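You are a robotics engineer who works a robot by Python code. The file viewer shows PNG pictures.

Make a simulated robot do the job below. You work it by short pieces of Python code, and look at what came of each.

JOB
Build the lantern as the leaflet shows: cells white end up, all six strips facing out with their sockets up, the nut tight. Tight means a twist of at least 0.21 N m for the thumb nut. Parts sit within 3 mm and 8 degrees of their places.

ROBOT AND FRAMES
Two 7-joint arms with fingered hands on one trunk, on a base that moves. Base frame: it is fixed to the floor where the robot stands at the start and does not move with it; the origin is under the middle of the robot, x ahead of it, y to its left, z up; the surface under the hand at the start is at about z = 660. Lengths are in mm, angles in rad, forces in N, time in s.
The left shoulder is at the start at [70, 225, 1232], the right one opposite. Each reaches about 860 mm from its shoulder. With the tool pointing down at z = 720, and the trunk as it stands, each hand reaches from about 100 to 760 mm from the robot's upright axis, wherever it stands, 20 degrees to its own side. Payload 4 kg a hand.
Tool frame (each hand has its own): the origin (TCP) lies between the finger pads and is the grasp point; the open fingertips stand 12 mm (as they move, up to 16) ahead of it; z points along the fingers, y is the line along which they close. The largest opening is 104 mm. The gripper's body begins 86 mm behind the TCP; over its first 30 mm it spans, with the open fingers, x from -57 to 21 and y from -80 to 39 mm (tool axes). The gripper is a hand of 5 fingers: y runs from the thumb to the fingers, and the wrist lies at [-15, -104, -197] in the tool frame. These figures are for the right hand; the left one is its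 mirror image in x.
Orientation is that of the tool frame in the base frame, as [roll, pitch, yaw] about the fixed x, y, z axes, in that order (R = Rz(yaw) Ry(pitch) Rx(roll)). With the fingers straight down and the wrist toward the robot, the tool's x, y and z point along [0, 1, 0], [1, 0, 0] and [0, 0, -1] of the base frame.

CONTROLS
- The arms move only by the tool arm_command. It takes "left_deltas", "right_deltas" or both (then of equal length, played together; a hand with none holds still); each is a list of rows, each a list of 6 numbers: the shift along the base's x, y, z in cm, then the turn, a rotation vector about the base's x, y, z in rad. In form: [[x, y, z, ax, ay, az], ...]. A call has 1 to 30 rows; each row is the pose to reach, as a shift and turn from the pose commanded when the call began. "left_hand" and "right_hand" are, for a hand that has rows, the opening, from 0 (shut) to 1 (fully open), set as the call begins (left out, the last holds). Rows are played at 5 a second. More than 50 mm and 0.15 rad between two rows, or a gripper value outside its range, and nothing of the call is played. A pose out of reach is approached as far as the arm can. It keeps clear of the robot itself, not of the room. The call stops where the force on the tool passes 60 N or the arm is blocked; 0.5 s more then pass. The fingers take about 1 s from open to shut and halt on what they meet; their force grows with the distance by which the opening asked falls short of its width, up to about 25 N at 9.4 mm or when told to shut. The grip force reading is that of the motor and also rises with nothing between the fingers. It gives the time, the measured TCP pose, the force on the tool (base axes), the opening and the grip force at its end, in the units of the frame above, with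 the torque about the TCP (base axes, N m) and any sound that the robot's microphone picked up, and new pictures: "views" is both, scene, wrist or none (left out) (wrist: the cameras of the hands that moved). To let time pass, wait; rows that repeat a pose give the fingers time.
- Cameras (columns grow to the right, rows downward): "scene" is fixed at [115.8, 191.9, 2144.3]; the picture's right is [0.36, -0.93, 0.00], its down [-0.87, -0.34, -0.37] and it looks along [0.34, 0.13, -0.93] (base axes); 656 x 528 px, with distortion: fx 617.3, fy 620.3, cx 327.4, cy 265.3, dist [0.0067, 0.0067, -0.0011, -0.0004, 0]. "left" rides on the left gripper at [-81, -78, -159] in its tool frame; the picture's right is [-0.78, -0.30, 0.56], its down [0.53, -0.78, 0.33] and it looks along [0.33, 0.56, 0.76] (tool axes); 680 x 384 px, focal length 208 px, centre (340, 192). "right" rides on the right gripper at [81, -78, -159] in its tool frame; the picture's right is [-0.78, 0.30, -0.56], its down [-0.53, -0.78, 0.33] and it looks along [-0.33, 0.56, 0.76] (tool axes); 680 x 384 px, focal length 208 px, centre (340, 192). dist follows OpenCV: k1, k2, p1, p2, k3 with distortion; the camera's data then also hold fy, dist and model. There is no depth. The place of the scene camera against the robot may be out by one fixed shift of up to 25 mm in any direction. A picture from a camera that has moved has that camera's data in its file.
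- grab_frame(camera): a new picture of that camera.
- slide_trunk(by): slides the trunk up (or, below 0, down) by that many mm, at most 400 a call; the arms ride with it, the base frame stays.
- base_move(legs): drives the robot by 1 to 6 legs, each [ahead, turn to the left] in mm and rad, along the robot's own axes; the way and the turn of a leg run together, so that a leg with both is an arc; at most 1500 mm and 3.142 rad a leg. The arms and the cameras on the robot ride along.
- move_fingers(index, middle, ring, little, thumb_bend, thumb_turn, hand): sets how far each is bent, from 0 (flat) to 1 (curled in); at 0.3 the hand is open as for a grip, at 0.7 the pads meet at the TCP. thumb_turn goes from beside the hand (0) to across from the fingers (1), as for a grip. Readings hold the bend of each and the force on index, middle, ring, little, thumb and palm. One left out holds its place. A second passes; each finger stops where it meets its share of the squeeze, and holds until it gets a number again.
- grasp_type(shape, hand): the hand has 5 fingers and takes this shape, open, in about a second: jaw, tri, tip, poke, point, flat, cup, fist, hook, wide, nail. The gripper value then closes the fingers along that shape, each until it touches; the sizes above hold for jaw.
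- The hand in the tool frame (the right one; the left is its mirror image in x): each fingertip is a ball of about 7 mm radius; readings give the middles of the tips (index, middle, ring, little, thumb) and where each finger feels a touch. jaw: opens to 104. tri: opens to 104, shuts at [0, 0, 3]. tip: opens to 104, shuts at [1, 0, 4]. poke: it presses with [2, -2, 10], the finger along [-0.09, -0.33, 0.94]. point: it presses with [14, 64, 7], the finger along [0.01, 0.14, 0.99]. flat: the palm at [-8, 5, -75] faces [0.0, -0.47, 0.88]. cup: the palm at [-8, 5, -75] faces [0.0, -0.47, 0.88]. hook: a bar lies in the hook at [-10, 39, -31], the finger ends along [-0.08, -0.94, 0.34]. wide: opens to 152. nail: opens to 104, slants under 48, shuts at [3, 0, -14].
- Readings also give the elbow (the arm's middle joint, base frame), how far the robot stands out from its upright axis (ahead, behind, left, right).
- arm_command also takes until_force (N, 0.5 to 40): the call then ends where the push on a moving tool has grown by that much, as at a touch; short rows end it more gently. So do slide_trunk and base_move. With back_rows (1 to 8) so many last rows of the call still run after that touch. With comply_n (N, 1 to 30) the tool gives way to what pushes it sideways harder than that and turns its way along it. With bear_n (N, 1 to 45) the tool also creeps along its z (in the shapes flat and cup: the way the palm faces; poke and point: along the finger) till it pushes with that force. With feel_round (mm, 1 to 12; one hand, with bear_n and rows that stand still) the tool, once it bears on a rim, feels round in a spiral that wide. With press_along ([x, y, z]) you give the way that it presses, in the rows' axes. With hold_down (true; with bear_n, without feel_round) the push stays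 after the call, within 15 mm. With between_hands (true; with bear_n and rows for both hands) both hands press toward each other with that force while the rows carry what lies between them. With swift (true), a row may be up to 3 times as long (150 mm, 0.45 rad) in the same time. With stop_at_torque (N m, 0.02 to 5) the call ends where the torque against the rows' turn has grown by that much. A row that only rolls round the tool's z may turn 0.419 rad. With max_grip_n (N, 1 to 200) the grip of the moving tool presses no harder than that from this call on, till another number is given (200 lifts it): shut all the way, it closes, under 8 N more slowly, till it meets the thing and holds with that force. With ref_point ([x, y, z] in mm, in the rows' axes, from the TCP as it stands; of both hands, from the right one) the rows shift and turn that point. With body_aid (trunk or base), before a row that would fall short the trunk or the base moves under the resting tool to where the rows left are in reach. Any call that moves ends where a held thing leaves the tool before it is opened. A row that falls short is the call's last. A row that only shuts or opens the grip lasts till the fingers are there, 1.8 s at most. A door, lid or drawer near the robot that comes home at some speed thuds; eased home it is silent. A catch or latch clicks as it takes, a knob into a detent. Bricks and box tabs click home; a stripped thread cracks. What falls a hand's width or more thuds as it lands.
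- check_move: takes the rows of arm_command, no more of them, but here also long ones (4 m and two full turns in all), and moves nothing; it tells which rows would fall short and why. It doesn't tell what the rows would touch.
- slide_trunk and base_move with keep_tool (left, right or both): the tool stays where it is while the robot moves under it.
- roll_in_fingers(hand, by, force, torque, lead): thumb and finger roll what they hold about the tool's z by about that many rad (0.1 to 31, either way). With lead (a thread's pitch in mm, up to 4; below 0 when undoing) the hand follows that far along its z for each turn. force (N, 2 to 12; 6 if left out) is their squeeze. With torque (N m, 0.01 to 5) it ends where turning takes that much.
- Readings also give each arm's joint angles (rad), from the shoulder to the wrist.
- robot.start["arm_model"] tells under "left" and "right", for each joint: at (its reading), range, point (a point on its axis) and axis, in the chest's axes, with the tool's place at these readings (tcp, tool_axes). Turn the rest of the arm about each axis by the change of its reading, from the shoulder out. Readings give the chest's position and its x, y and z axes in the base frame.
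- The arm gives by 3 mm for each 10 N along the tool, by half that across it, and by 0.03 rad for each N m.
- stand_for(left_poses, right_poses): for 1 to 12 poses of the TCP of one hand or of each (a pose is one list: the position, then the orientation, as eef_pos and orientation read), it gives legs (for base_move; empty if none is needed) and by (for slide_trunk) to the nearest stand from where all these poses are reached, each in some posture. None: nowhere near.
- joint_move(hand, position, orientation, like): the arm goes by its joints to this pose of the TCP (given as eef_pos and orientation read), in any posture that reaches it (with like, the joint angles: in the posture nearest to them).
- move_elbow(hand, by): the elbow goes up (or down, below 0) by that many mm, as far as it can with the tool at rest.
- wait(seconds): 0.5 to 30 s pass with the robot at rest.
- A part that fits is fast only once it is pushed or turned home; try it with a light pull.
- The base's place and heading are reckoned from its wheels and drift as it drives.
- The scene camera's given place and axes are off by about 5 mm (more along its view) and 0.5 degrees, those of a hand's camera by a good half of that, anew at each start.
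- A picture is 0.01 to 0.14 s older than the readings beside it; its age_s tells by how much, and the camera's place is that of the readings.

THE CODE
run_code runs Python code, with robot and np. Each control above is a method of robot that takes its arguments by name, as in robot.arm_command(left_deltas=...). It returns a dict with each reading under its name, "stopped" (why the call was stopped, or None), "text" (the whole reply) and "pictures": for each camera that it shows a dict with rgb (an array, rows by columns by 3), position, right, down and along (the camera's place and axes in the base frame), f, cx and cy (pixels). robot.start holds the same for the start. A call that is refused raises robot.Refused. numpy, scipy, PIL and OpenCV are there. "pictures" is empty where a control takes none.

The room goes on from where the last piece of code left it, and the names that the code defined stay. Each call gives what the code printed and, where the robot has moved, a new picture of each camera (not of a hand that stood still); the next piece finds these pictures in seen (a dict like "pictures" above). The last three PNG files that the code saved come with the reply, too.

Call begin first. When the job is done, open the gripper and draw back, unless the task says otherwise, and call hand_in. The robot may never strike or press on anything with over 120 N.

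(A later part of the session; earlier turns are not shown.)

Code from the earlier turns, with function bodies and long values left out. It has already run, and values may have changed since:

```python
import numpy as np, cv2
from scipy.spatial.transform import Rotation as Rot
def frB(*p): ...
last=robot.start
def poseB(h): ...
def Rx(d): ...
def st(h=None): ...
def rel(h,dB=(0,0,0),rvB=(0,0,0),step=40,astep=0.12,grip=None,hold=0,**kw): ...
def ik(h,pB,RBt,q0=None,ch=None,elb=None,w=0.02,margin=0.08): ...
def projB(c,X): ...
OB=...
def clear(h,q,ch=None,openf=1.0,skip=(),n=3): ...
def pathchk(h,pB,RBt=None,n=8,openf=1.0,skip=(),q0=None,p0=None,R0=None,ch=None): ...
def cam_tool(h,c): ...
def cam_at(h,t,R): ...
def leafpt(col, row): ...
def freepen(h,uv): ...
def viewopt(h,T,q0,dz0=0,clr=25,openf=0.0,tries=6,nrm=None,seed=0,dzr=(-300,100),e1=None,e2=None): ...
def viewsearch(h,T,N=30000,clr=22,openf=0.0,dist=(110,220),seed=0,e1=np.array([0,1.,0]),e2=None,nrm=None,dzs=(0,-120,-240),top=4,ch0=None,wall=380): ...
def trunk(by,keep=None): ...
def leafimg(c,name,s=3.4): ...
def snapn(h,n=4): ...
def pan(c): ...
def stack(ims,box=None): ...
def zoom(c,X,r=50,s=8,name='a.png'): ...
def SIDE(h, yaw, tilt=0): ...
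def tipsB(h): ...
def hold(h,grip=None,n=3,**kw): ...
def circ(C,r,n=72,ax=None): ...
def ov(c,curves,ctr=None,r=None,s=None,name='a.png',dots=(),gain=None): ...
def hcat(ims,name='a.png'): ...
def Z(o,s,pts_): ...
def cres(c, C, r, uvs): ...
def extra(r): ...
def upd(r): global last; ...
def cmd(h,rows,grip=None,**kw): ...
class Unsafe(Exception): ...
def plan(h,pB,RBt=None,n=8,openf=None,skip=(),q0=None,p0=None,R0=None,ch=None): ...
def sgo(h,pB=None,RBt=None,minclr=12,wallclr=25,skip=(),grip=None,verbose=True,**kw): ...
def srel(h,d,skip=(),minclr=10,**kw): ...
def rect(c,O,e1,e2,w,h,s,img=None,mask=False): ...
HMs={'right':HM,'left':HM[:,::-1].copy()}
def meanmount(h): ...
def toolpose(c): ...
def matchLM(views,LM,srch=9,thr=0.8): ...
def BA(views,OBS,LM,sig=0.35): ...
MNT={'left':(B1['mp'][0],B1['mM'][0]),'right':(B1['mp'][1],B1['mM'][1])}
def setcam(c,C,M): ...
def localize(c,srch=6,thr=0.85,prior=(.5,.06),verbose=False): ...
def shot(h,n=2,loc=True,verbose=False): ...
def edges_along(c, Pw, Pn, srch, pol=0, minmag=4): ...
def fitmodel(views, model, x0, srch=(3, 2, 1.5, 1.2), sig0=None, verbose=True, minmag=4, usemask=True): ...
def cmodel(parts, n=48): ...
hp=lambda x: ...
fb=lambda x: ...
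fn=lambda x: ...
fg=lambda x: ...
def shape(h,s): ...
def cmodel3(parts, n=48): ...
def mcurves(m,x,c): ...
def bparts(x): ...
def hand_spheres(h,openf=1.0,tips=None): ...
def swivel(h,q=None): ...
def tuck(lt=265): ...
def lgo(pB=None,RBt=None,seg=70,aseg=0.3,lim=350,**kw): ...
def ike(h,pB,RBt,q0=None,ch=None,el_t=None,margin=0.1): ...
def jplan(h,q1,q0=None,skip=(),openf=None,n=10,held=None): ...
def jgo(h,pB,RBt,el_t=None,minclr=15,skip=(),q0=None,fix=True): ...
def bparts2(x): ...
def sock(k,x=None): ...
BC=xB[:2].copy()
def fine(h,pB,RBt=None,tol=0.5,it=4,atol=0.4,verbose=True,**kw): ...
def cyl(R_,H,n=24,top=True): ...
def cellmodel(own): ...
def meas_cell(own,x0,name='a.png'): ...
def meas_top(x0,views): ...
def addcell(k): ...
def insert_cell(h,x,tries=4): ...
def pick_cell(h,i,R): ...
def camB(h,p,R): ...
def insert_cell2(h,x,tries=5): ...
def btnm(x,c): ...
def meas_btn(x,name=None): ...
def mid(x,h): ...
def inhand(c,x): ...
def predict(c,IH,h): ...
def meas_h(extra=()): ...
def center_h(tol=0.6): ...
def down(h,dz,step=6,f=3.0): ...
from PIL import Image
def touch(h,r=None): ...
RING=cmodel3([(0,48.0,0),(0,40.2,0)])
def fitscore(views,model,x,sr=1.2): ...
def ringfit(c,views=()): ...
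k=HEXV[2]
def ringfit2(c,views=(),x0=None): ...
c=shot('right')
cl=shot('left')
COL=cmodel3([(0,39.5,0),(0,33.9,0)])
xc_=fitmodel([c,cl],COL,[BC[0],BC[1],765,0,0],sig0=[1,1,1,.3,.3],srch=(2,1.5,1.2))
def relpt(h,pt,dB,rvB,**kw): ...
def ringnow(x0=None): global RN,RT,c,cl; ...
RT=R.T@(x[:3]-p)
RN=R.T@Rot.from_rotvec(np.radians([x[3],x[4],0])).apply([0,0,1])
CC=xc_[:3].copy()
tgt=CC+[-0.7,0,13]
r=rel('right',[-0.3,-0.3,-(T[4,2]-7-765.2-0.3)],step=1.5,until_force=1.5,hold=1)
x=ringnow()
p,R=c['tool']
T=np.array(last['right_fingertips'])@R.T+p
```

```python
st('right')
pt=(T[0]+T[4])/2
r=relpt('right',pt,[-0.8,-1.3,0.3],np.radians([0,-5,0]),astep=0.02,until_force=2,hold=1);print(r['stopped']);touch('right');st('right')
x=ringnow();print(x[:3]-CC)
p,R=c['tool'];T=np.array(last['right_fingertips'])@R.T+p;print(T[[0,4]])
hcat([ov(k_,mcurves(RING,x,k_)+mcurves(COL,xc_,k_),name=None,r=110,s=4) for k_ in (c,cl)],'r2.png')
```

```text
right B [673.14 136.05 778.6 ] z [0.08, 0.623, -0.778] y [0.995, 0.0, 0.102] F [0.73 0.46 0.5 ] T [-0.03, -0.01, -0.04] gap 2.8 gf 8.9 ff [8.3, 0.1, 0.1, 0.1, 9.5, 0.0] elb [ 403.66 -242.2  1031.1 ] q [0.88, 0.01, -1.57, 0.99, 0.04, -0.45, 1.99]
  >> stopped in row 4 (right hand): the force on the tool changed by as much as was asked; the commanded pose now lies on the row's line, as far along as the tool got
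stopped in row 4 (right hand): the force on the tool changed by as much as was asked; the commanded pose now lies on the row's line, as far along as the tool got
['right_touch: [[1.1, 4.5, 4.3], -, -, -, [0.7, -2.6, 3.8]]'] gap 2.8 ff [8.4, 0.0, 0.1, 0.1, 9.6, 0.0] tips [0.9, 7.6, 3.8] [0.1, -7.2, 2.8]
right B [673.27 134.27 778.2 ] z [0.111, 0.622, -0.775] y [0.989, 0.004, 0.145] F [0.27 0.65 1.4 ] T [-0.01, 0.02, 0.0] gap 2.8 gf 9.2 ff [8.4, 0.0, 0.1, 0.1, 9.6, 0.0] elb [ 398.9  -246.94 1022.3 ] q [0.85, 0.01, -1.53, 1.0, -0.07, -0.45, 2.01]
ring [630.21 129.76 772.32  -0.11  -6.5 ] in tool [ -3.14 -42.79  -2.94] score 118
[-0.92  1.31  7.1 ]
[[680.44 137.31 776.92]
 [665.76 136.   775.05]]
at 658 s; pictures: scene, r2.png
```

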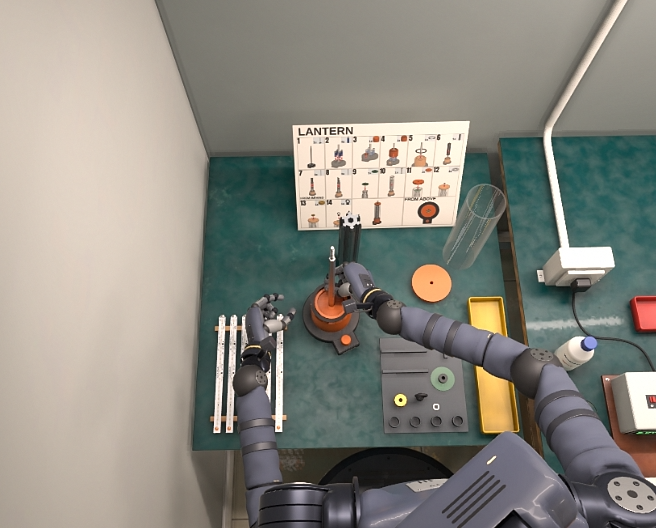

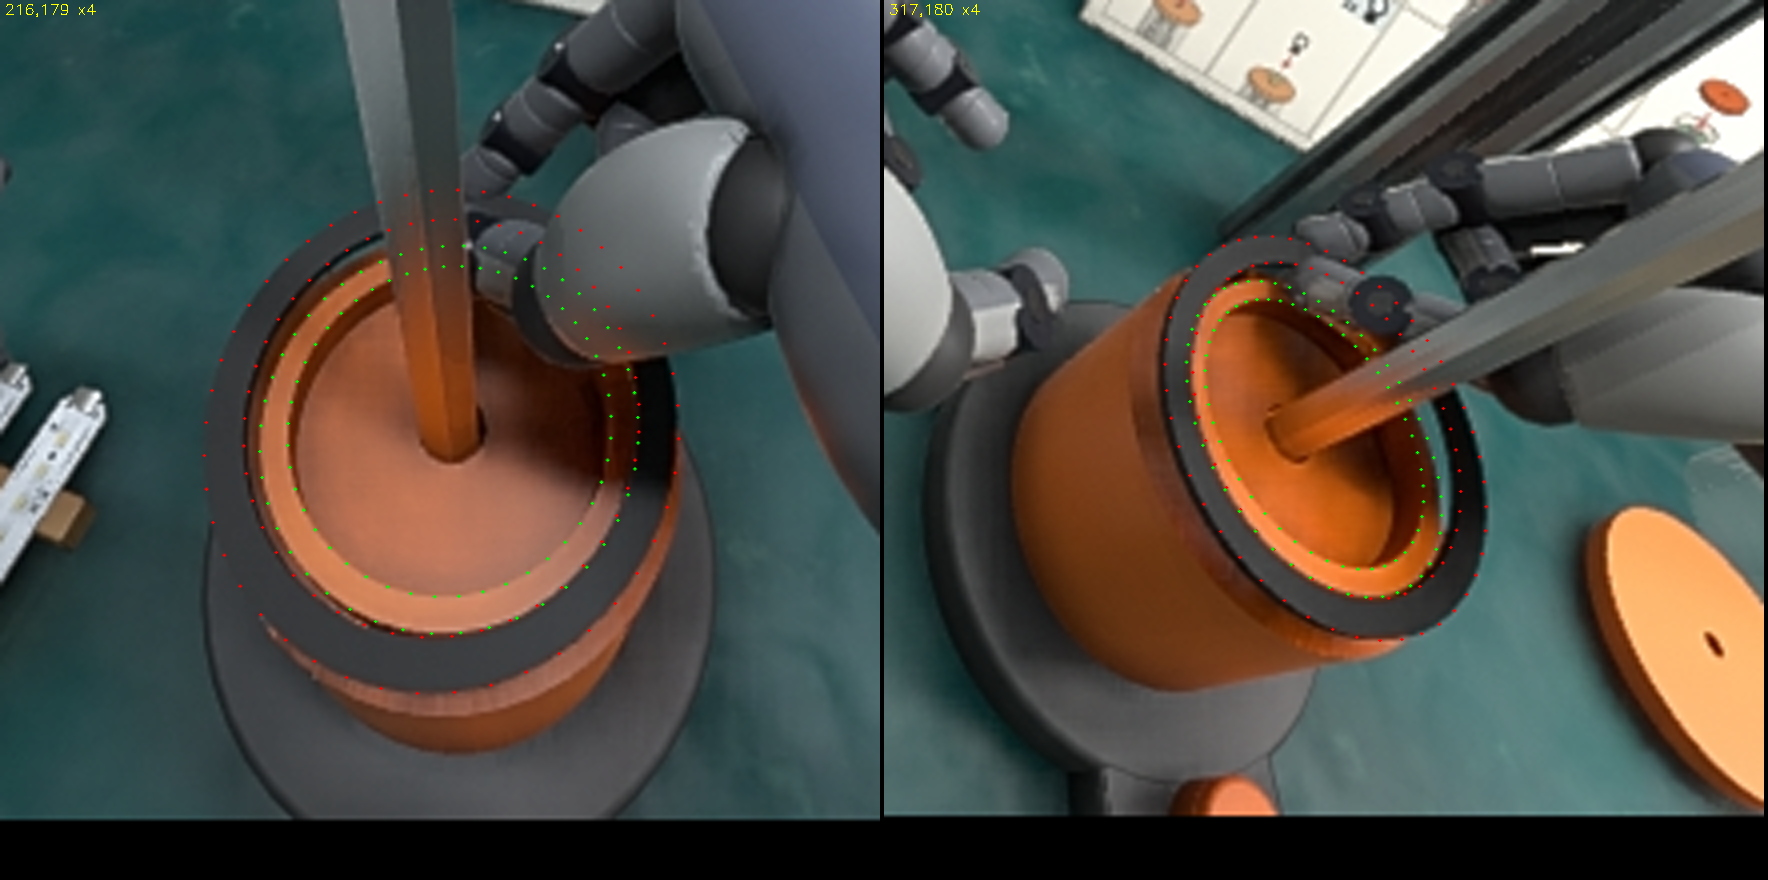

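```python
for k_ in (c,cl):
    a_=fitmodel([k_],COL,xc_*[1,1,1,0,0],sig0=[1,1,.1,.05,.05],srch=(1.5,1.2))
    b_=fitmodel([k_],RING,x,sig0=[2,2,.3,1,1],srch=(1.5,1.2));print(b_[:3]-a_[:3])
im=rect(c,[CC[0]+55,CC[1]+55,767],[0,-1,0],[-1,0,0],110,110,8);Image.fromarray(im).save('r2.png')
```

```text
fit [631.22 128.35 765.17  -0.     0.  ] n [66] med 0.13
fit [630.25 129.81 771.76   0.56  -6.61] n [62] med 0.1
[-0.97  1.46  6.59]
fit [631.58 127.99 764.72   0.01   0.01] n [88] med 0.2
fit [630.37 129.55 772.11  -0.2   -6.62] n [80] med 0.14
[-1.21  1.56  7.39]
at 658 s; pictures: r2.png
```

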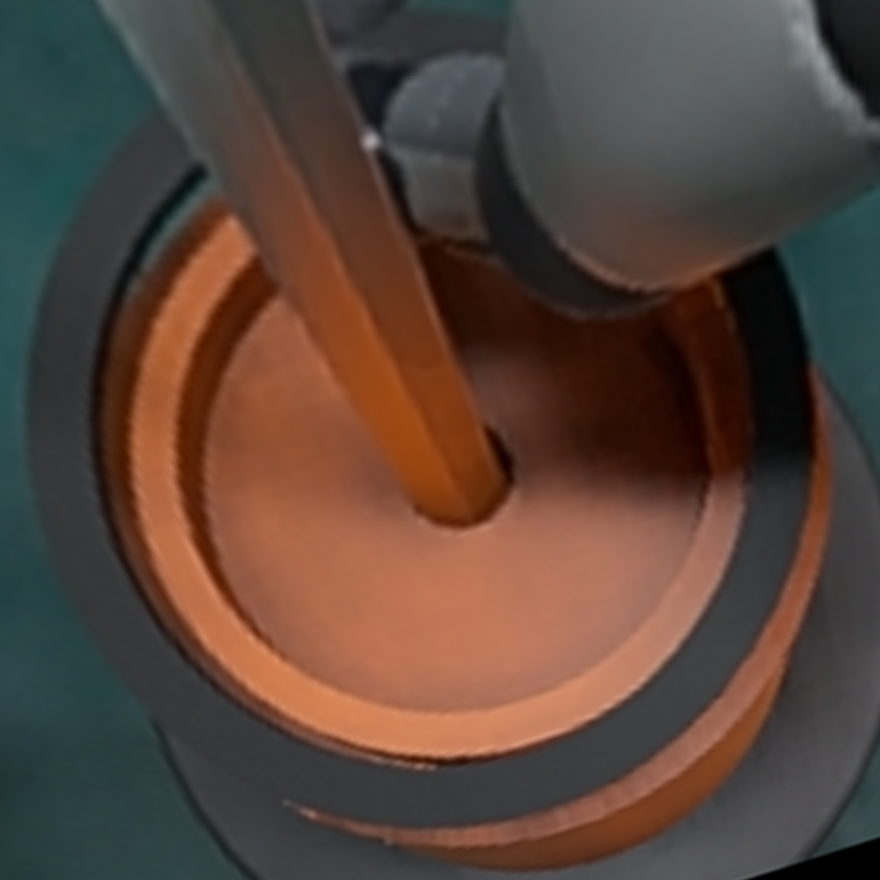

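```python
pt=(T[0]+T[4])/2
r=relpt('right',pt,[-0.6,-1.0,1.2],np.radians([0,-4.5,0]),astep=0.02,hold=1);print(r['stopped']);touch('right');st('right')
x=ringnow();print(x[:3]-CC)
p,R=c['tool'];T=np.array(last['right_fingertips'])@R.T+p;print(T[[0,4]])
hcat([ov(k_,mcurves(RING,x,k_)+mcurves(COL,xc_,k_),name=None,r=110,s=4) for k_ in (c,cl)],'r2.png')
```

```text
None
['right_touch: [[0.8, 3.3, 4.2], -, -, -, [0.4, -4.2, 3.6]]'] gap 2.9 ff [8.0, 0.0, 0.0, 0.1, 9.6, 0.0] tips [-0.3, 7.8, 4.0] [0.1, -7.2, 2.8]
right B [670.85 133.64 779.5 ] z [0.178, 0.625, -0.76] y [0.973, 0.002, 0.23] F [0.3 0.2 0.3] T [0.01, -0.0, 0.01] gap 2.9 gf 8.9 ff [8.0, 0.0, 0.0, 0.1, 9.6, 0.0] elb [ 382.08 -248.12 1009.6 ] q [0.78, 0.02, -1.45, 1.02, -0.29, -0.45, 2.06]
ring [629.4  128.46 769.41   0.16 -11.72] in tool [ -3.55 -42.94  -2.96] score 115
[-1.73  0.01  4.19]
[[679.52 135.56 777.82]
 [664.65 135.06 775.51]]
at 660 s; pictures: scene, right, r2.png
```

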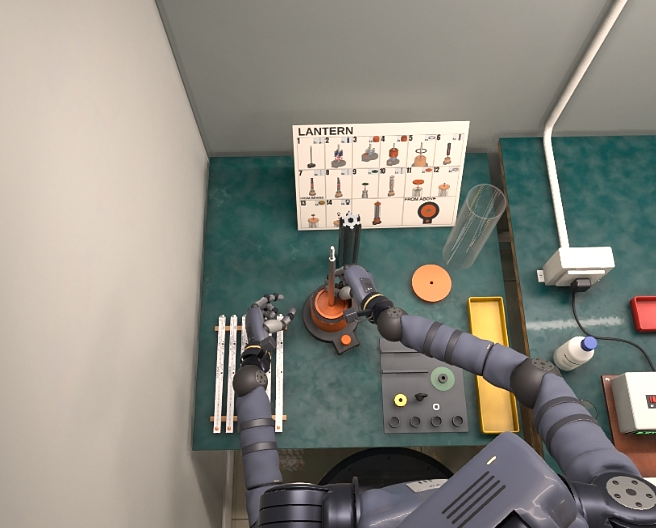

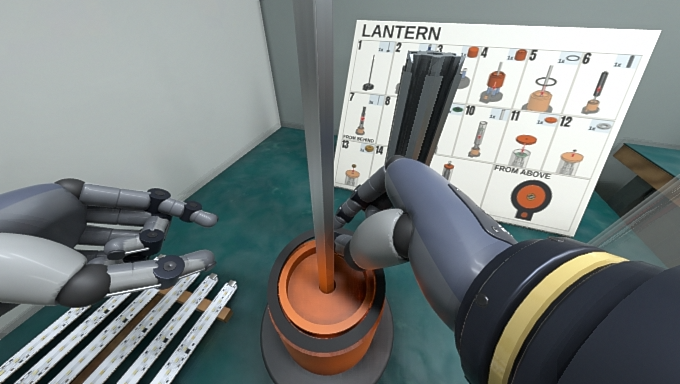

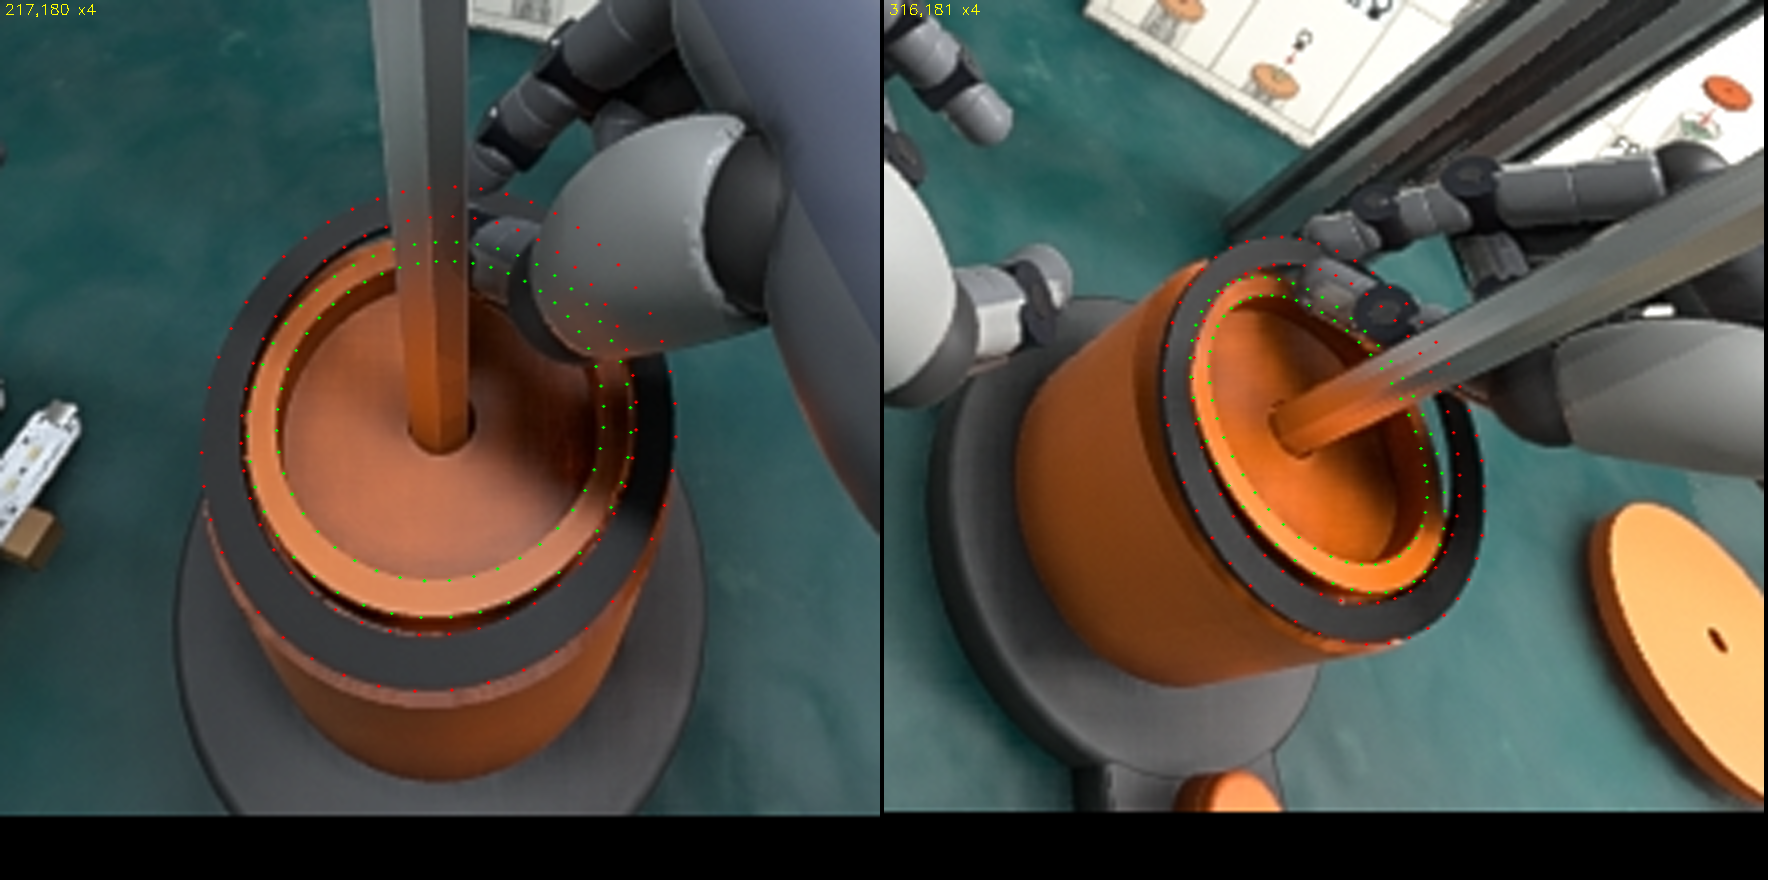

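```python
r=rel('right',[0.7,0,-0.3],hold=1)
r=hold('right',0.17,n=4);touch('right');print(r['text'].split('\n')[0])
r=rel('right',[0,0,25],step=8,hold=1)
c=shot('right');cl=shot('left')
x=fitmodel([c,cl],cmodel3([(0,48,1)]),[CC[0],CC[1],757.5,0,0],sig0=[1,1,2,2,2],srch=(2,1.5,1.2))
hcat([ov(k_,mcurves(RING,x,k_),name=None,r=110,s=4) for k_ in (c,cl)],'r2.png')
```

```text
['right_touch: [-, -, -, -, [6.0, -34.1, -18.4]]'] gap 17.3 ff [0.1, 0.0, 0.0, 0.0, 2.8, 0.0] tips [-0.1, 16.0, 3.8] [0.4, -15.9, 3.3]
clock: 662.2
fit [631.81 129.11 756.28  -1.09  -0.65] n [12, 18] med 0.05
at 663 s; pictures: scene, right, r2.png
```

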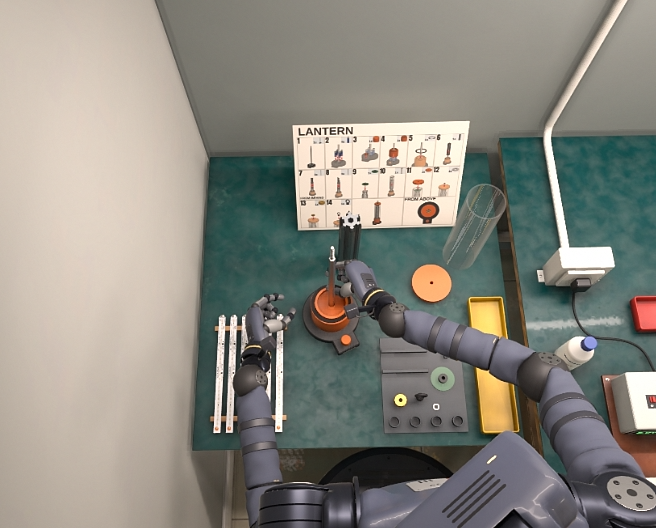

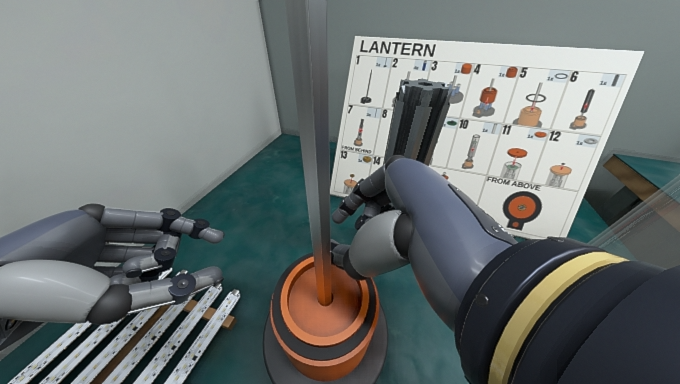

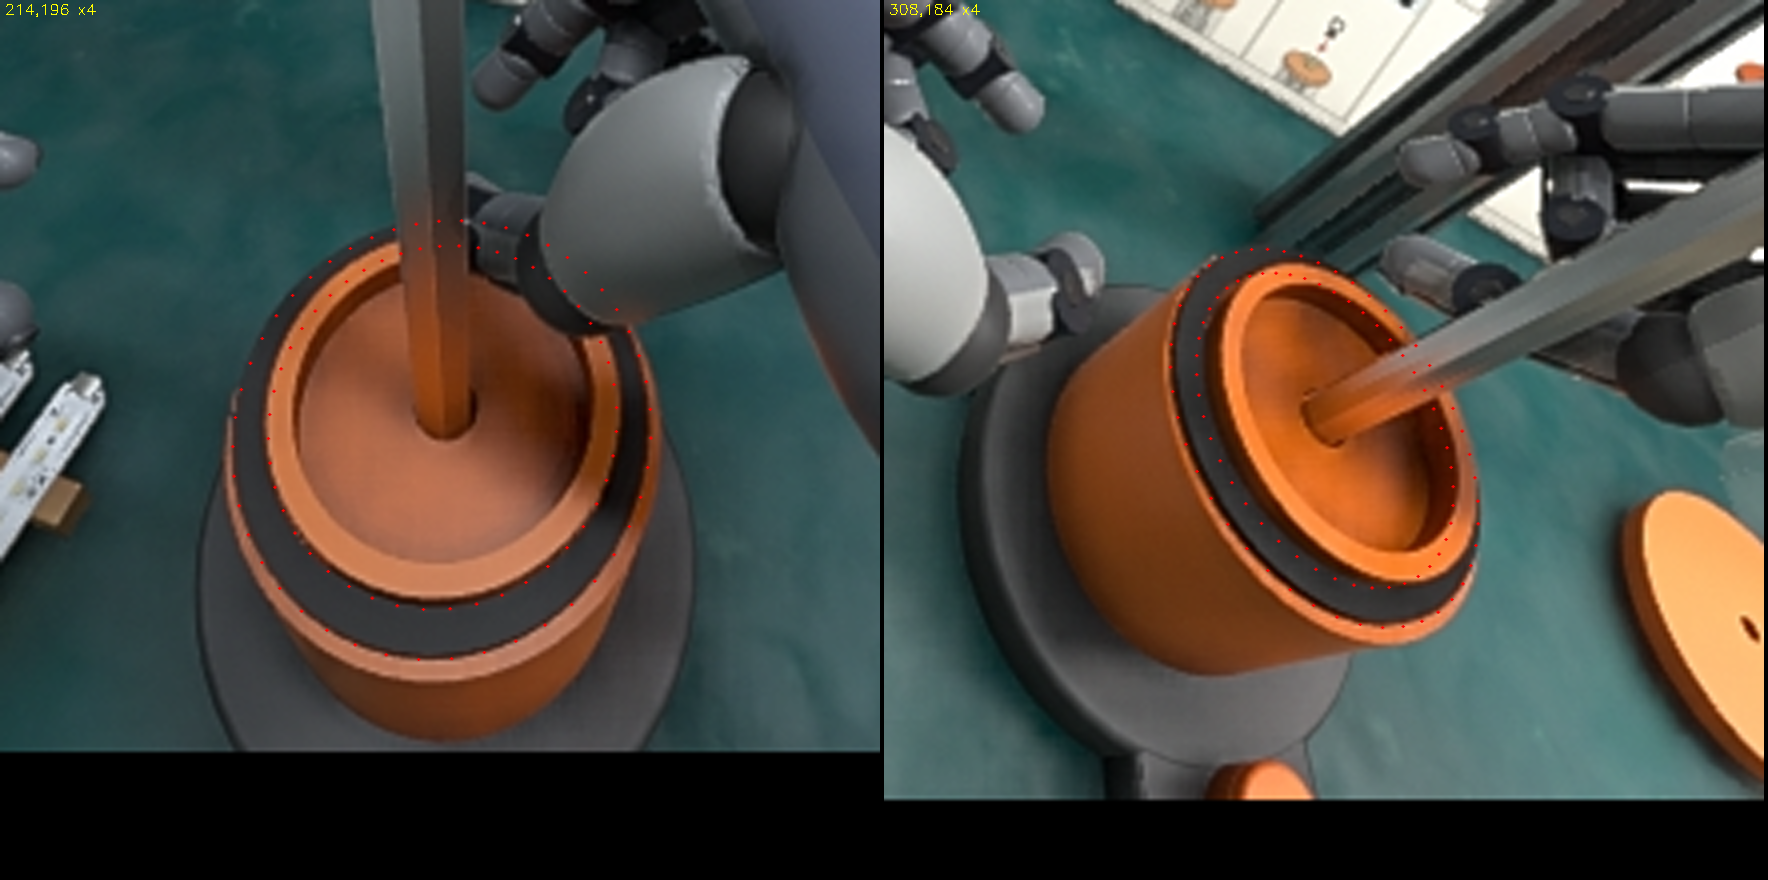

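```python
r=rel('right',[10,-6,5],step=6,hold=1);touch('right')
p,R=poseB('right')
sgo('right',p+[5,-70,30],R,minclr=4,skip=['lant'])
def campose(h,camp,R):  # TCP for the camera at camp
    return np.array(camp,float)-R@MNT[h][0]
CO=np.array([775,76,908.])
for yaw,tilt,cp in [(60,35,[735,20,990]),(20,35,[715,70,990]),(90,50,[770,50,1060]),(100,35,[790,10,990]),(40,30,[730,40,975])]:
    R=SIDE('right',yaw,tilt);pt=campose('right',cp,R);q,e,el,w=ik('right',pt,R)
    print(yaw,tilt,pt.round(),round(e,1),q,clear('right',q,openf=.2),projB(camB('right',pt,R),CO))
```

```text
[] gap 16.6 ff [0.0, 0.1, 0.0, 0.1, 0.0, 0.1] tips [-0.1, 16.0, 3.8] [0.6, -17.1, 3.3]
right [688.   56.9 836. ] elb [ 404. -333. 1042.] [(36, 'core', 2), (67, 'rod', 34)]
60 35 [846.  55. 829.] 3.9 [ 0.99 -0.3  -0.98  0.13 -0.65 -0.13  2.63] [(4, 'core', 30), (75, 'leaf', 6), (113, 'tube', 44)] [263.31 291.98]
20 35 [822.  25. 829.] 16.7 [ 0.95 -0.32 -1.36  0.39 -0.26 -1.    2.92] [(6, 'core', 30), (34, 'rod', 65), (109, 'leaf', 6)] [289.53 277.97]
90 50 [849.  91. 882.] 22.7 [ 1.19 -0.28 -1.25  0.13  1.64 -0.37  0.28] [(-4, 'core', 32), (105, 'tube', 65), (109, 'rod', 51)] [320.51 322.77]
100 35 [853. 108. 829.] 68.6 [ 1.09 -0.24 -1.48  0.13 -0.5   0.36  2.68] [(-31, 'core', 33), (81, 'tube', 65), (110, 'leaf', 23)] [252.85 317.74]
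40 30 [857.  43. 822.] 19.5 [ 0.92 -0.32 -0.99  0.23 -0.77 -0.5   2.92] [(5, 'core', 30), (77, 'leaf', 6), (84, 'rod', 65)] [274.53 310.75]
at 665 s; pictures: scene, right
```

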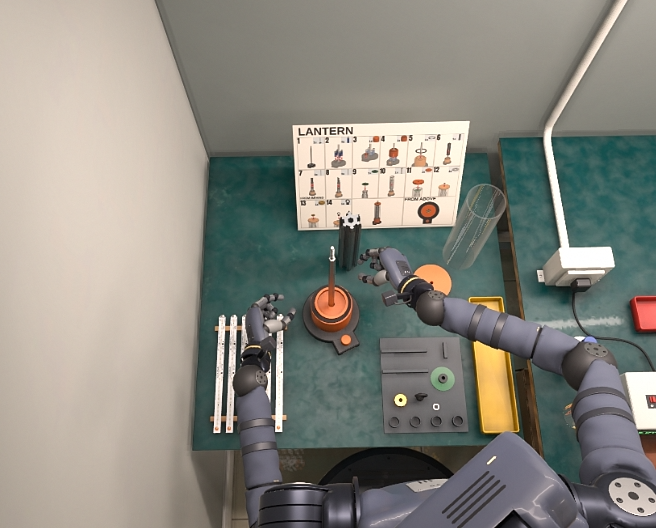

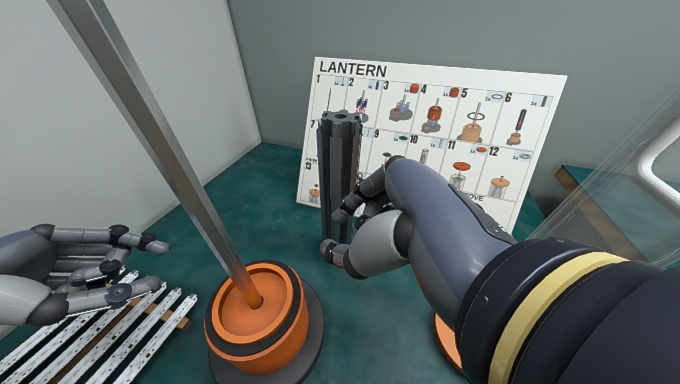

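```python
def viewsearch(h,X,yaws,tilts,offs,minclr=18,nrm=(0,0,1),rolls=(0,),top=8,skip=()):
    out=[];X=np.array(X,float)
    for yaw in yaws:
      for tilt in tilts:
        R=SIDE(h,yaw,tilt)
        for o in offs:
            pt=campose(h,X+o,R);cam=camB(h,pt,R);uv=projB(cam,X)
            if (frB(X)-cam['position'])@cam['along']<20 or not(50<uv[0]<630 and 50<uv[1]<335):continue
            uvs=np.clip(projB(cam,circ(X,25,12)),0,[679,383]).astype(int)
            if HMs[h][uvs[:,1],uvs[:,0]].min()==0:continue
            S=hand_spheres(h,.2);W=S[:,:3]@R.T+pt
            if min((f(W)-S[:,3]).min() for k,f in OB.items() if k not in skip)<minclr:continue
            e1=np.cross(nrm,[.3,.5,.1]);e1/=np.linalg.norm(e1);e2=np.cross(nrm,e1)
            sv=np.linalg.svd(np.stack([projB(cam,X+e1)-uv,projB(cam,X+e2)-uv]))[1]
            out.append((sv[1],yaw,tilt,np.array(o),pt,uv))
    out.sort(key=lambda t:-t[0]);res=[]
    for s,yaw,tilt,o,pt,uv in out[:150]:
        q,e,el,w=ik(h,pt,SIDE(h,yaw,tilt));cl_=clear(h,q,openf=.2,skip=skip)
        if e<1 and cl_[0][0]>=minclr:
            print(round(s,2),yaw,tilt,o,pt.round(),uv.round(),cl_[:2],q);res.append((pt,SIDE(h,yaw,tilt)))
            if len(res)>=top:break
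    return res
offs=[(da,dl,dz) for da in(-80,-60,-40,-20,0) for dl in(-70,-50,-30,-10,10) for dz in(60,80,100,130)]
res=viewsearch('right',CO,(10,20,30,45,60),(30,45,60,75),offs)
```

```text
4.72 45 75 [-20 -30  60] [784. -37. 790.] [ 66. 283.] [(40, 'core', 51), (62, 'tube', 41)] [ 1.02 -0.18 -1.29  0.5   0.26 -1.07  1.86]
4.09 60 75 [-20 -30  60] [804. -26. 790.] [107. 239.] [(40, 'core', 51), (62, 'tube', 41)] [ 1.05 -0.2  -1.29  0.38  0.37 -0.82  1.56]
3.97 20 75 [-40 -10  60] [726. -21. 790.] [ 92. 222.] [(25, 'rod', 65), (42, 'core', 51)] [ 0.99 -0.31 -1.29  0.48  0.22 -1.42  2.26]
3.89 45 75 [-20 -10  60] [784. -17. 790.] [188. 245.] [(39, 'core', 51), (73, 'rod', 65)] [ 1.05 -0.3  -1.29  0.32  0.27 -1.    1.85]
3.88 20 60 [-40 -30  60] [771. -25. 786.] [ 89. 330.] [(44, 'rod', 65), (45, 'core', 51)] [ 0.96 -0.3  -1.3   0.41  0.05 -1.19  2.47]
3.82 30 75 [-20 -30  80] [762. -41. 810.] [102. 331.] [(60, 'core', 51), (65, 'rod', 65)] [ 1.02 -0.19 -1.26  0.6   0.22 -1.34  2.07]
3.76 45 75 [-40 -30  60] [764. -37. 790.] [ 64. 196.] [(45, 'core', 51), (69, 'tube', 41)] [ 0.99 -0.09 -1.33  0.71  0.25 -1.18  1.91]
3.58 30 75 [-40 -10  60] [742. -21. 790.] [125. 199.] [(42, 'core', 51), (43, 'rod', 65)] [ 0.98 -0.23 -1.28  0.57  0.19 -1.34  2.12]
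at 665 s; pictures: none, as the robot has not moved
```

```python
CV=[]
sgo('right',[700,-10,830],SIDE('right',70,62))
for yaw,tilt,o in [(45,75,[-35,-25,90]),(45,75,[-20,-15,70]),(55,75,[-15,-30,70])]:
    R=SIDE('right',yaw,tilt);sgo('right',campose('right',CO+o,R),R);CV.append(shot('right',3));print(CV[-1]['nloc'])
hcat([rect(k,[CO[0]+35,CO[1]+35,908],[0,-1,0],[-1,0,0],70,70,9) for k in CV],'r2.png')
```

```text
right [700.5  -8.9 830.6] elb [ 420. -340. 1065.] [(77, 'core', 6), (86, 'rod', 51)]
right [767.  -32.7 820.6] elb [ 440. -224. 1089.] [(61, 'core', 30), (71, 'tube', 41)]
41
right [785.2 -19.9 800.6] elb [ 433. -171. 1091.] [(44, 'core', 30), (77, 'tube', 41)]
37
right [802.6 -31.7 799.6] elb [ 439. -185. 1092.] [(52, 'core', 51), (58, 'tube', 41)]
36
at 670 s; pictures: scene, right, r2.png
```

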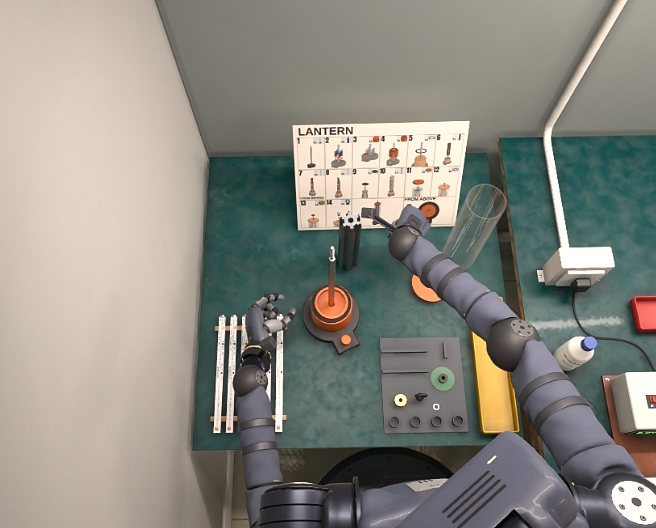

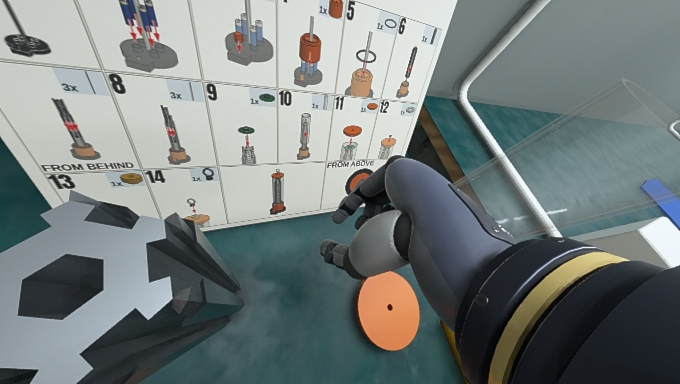

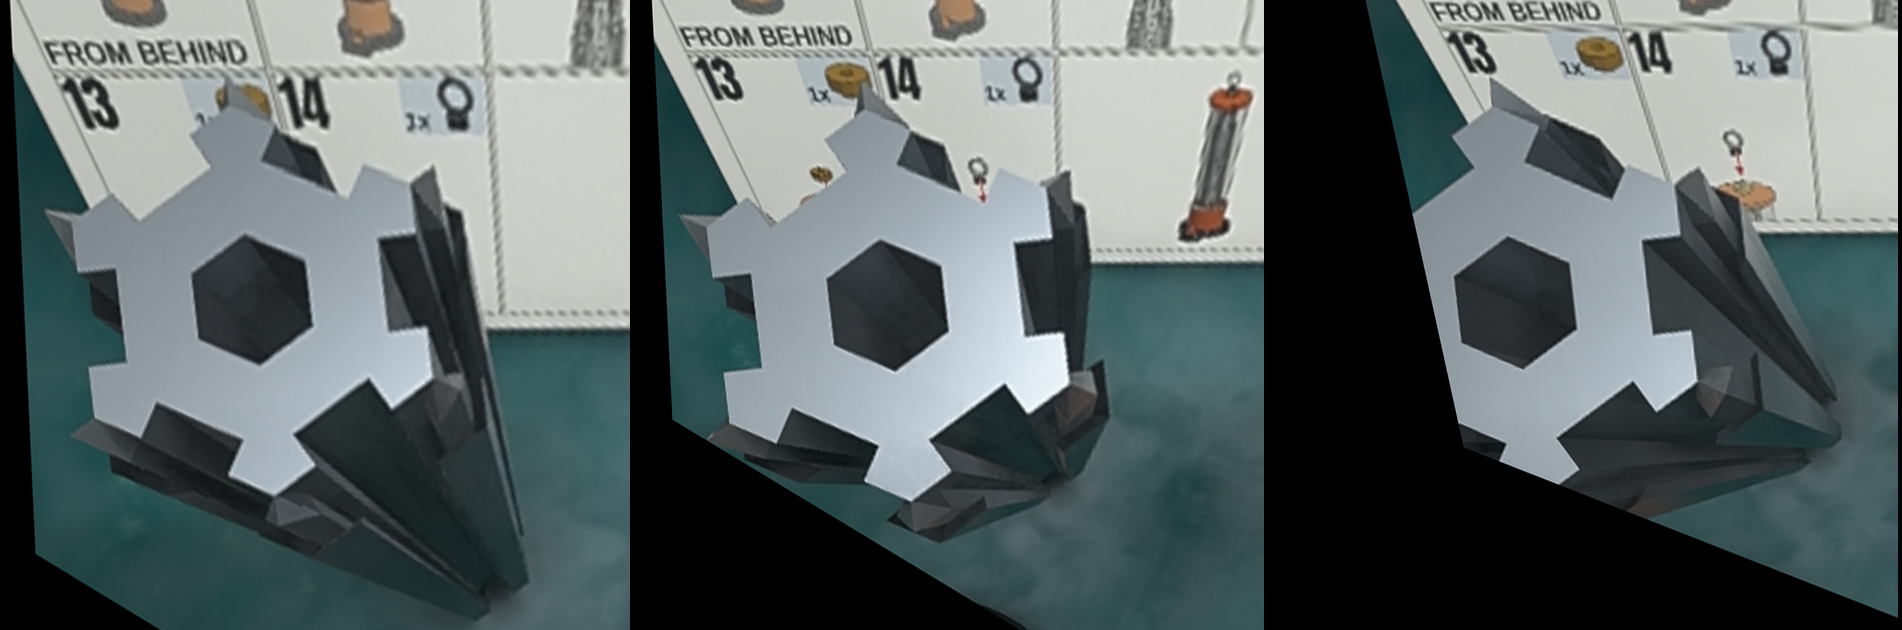

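```python
def polymodel(polys_fn,n=5,trim=0.18):
    def m(x,c):
        Pw=[];Pn=[]
        for A,B in polys_fn(x):
            s=np.linspace(trim,1-trim,n)[:,None];P_=A+(B-A)*s;Pw.append(P_);Pn.append(P_+(B-A)/np.linalg.norm(B-A)*0.3)
        Pw=np.vstack(Pw);return Pw,np.vstack(Pn),np.ones(len(Pw),bool)
    return m
def coretop_segs(x):
    a,l,z,th,ap,fl,hw,lo=x[:8];C=np.array([a,l,z]);S=[]
    for k in range(6):
        t=np.radians(th+30+60*k);n=np.array([np.cos(t),np.sin(t),0]);e=np.array([-n[1],n[0],0]);t3=np.tan(np.pi/6)
        S+=[(C+ap*n-ap*t3*e,C+ap*n+ap*t3*e),(C+fl*n-hw*e,C+fl*n+hw*e)]
        for s in(-1,1):S+=[(C+fl*n+s*hw*e,C+lo*n+s*hw*e),(C+lo*n+s*hw*e,C+lo*n+s*lo*t3*e)]
    return S
CT_=polymodel(coretop_segs)
xk=fitmodel(CV,CT_,[776.8,83,908,5.5,6.3,14.5,5,18.5],srch=(4,3,2,1.5),sig0=[3,3,3,3,1,1,1,1])
ims=[ov(k,mcurves(CT_,xk,k),ctr=xk[:3],r=110,s=4,name=None,gain=0.6) for k in CV[:2]]
hcat(ims,'r2.png')
```

```text
fit [775.61  82.13 910.37   6.78   6.22  14.25   5.11  18.43] n [178, 177, 120] med 0.33
at 670 s; pictures: r2.png
```

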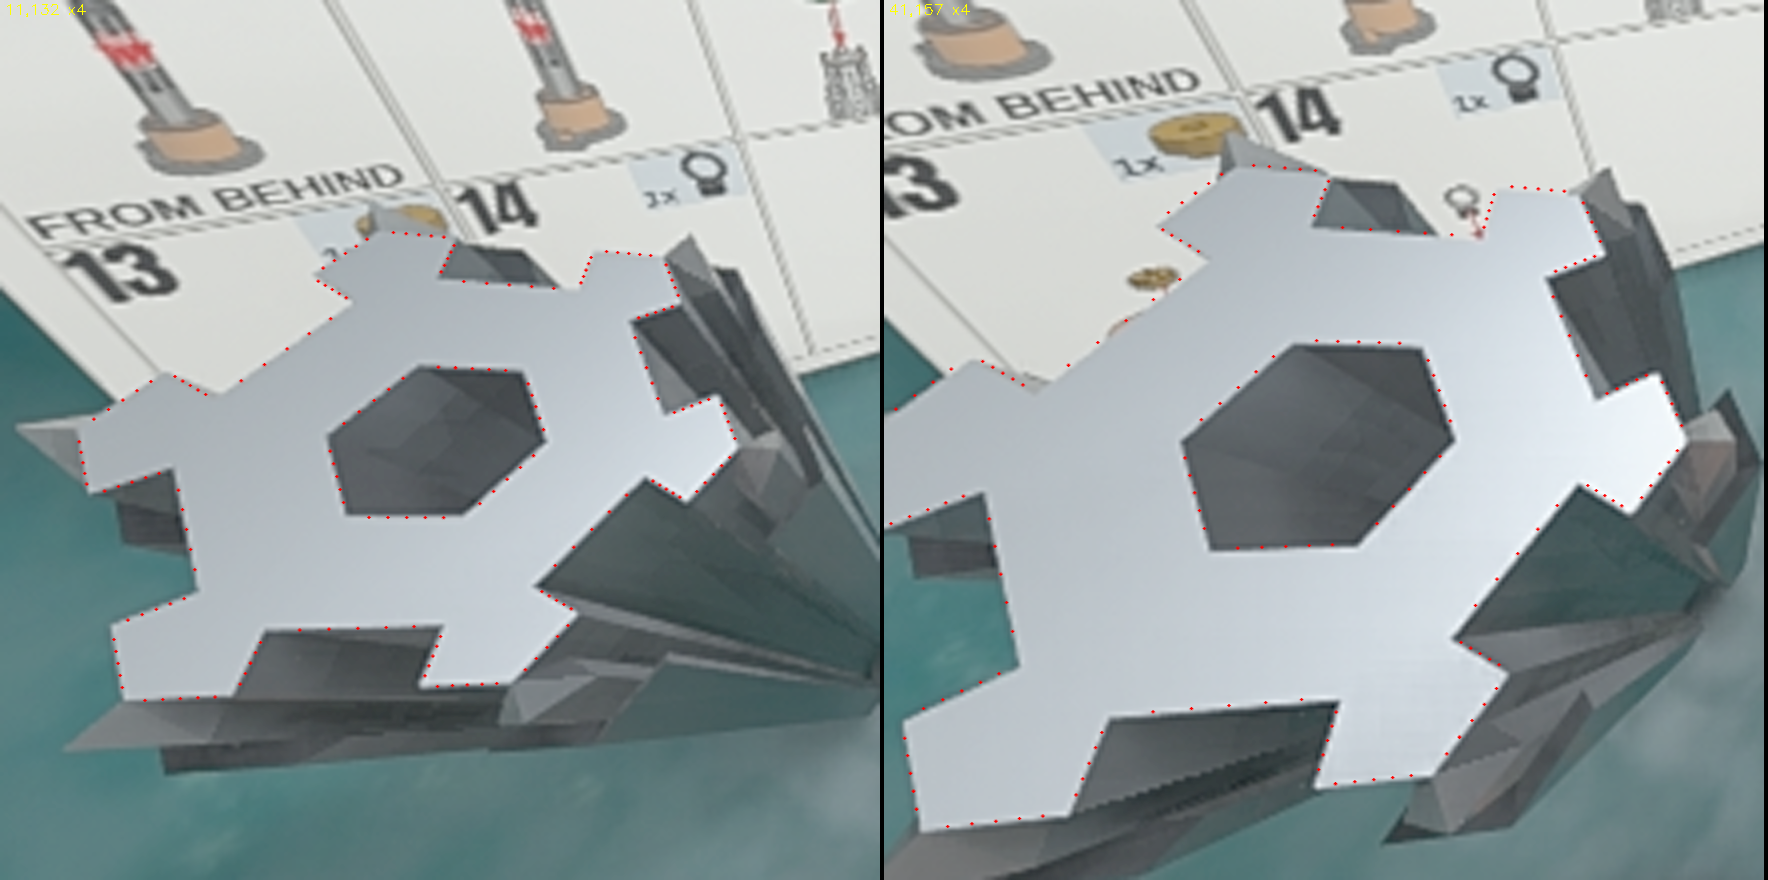

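```python
CO=xk[:3].copy()
def nv(deg): return np.array([np.cos(np.radians(deg)),np.sin(np.radians(deg)),0])
n=nv(276.8);X=CO+20*n-[0,0,10]
offs=[n*d+nv(6.8)*s+[0,0,dz] for d in(50,65,80) for s in(-20,0) for dz in(0,20)]
res=viewsearch('right',X,(45,60,75,90),(15,30,45,60,75),offs,nrm=n,top=6)
```

```text
at 670 s; pictures: none, as the robot has not moved
```

```python
n=nv(216.8);X=CO+20*n-[0,0,10]
offs=[n*d+nv(306.8)*s+[0,0,dz] for d in(50,65,80) for s in(-20,0,20) for dz in(0,20,40)]
res=viewsearch('right',X,(20,30,45,60,75,90),(15,30,45,60,75),offs,nrm=n,top=8,minclr=14)
```

```text
6.26 60 60 [-40.04 -29.95  20.  ] [793.   9. 738.] [79. 75.] [(26, 'core', 34), (68, 'table', 34)] [ 0.96 -0.3  -1.44  0.12  0.3  -0.41  1.89]
5.63 45 60 [-52.02 -13.94  20.  ] [770.   7. 738.] [117.  55.] [(27, 'core', 34), (68, 'table', 34)] [ 0.93 -0.23 -1.51  0.42  0.14 -0.8   2.29]
4.97 20 60 [-52.02 -13.94  40.  ] [744. -15. 758.] [ 66. 206.] [(37, 'core', 51), (38, 'rod', 65)] [ 0.94 -0.29 -1.5   0.45  0.17 -1.21  2.58]
4.78 45 75 [-52.02 -13.94  40.  ] [737. -26. 762.] [106.  80.] [(38, 'core', 51), (73, 'rod', 51)] [ 0.97 -0.08 -1.47  0.76  0.3  -1.18  2.03]
4.64 60 75 [-40.04 -29.95  40.  ] [769. -32. 762.] [ 74. 101.] [(35, 'core', 51), (61, 'tube', 41)] [ 1.   -0.05 -1.47  0.67  0.38 -0.92  1.75]
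4.43 30 60 [-64.03 -22.92  40.  ] [743. -16. 758.] [ 51. 160.] [(50, 'core', 51), (67, 'rod', 65)] [ 0.89 -0.14 -1.43  0.71  0.07 -1.18  2.46]
4.37 30 60 [-52.02 -13.94  40.  ] [755.  -7. 758.] [116. 174.] [(38, 'core', 51), (55, 'rod', 65)] [ 0.92 -0.22 -1.43  0.55  0.09 -1.11  2.45]
4.22 45 60 [-40.04 -29.95  40.  ] [782.  -9. 758.] [ 96. 202.] [(35, 'core', 51), (81, 'tube', 41)] [ 0.95 -0.14 -1.46  0.55  0.15 -0.86  2.24]
at 670 s; pictures: none, as the robot has not moved
```

```python
CS=[]
for yaw,tilt,o in [(45,60,[-45,-25,40]),(40,55,[-55,-25,22])]:
    R=SIDE('right',yaw,tilt);sgo('right',campose('right',X+o,R),R);CS.append(shot('right',4));print(CS[-1]['nloc'])
e=nv(306.8)
def gam(im,g=0.55):return (255*(im/255.)**g).astype(np.uint8)
hcat([gam(rect(k,CO+21*n-25*e+[0,0,8],e,[0,0,-1],50,60,16)) for k in CS],'r2.png')
```

```text
right [779.   -4.1 757.5] elb [ 415. -192. 1052.] [(35, 'core', 51), (85, 'rod', 51)]
30
right [774.5   2.7 742.7] elb [ 403. -174. 1048.] [(32, 'core', 34), (72, 'table', 34)]
30
at 671 s; pictures: scene, right, r2.png
```

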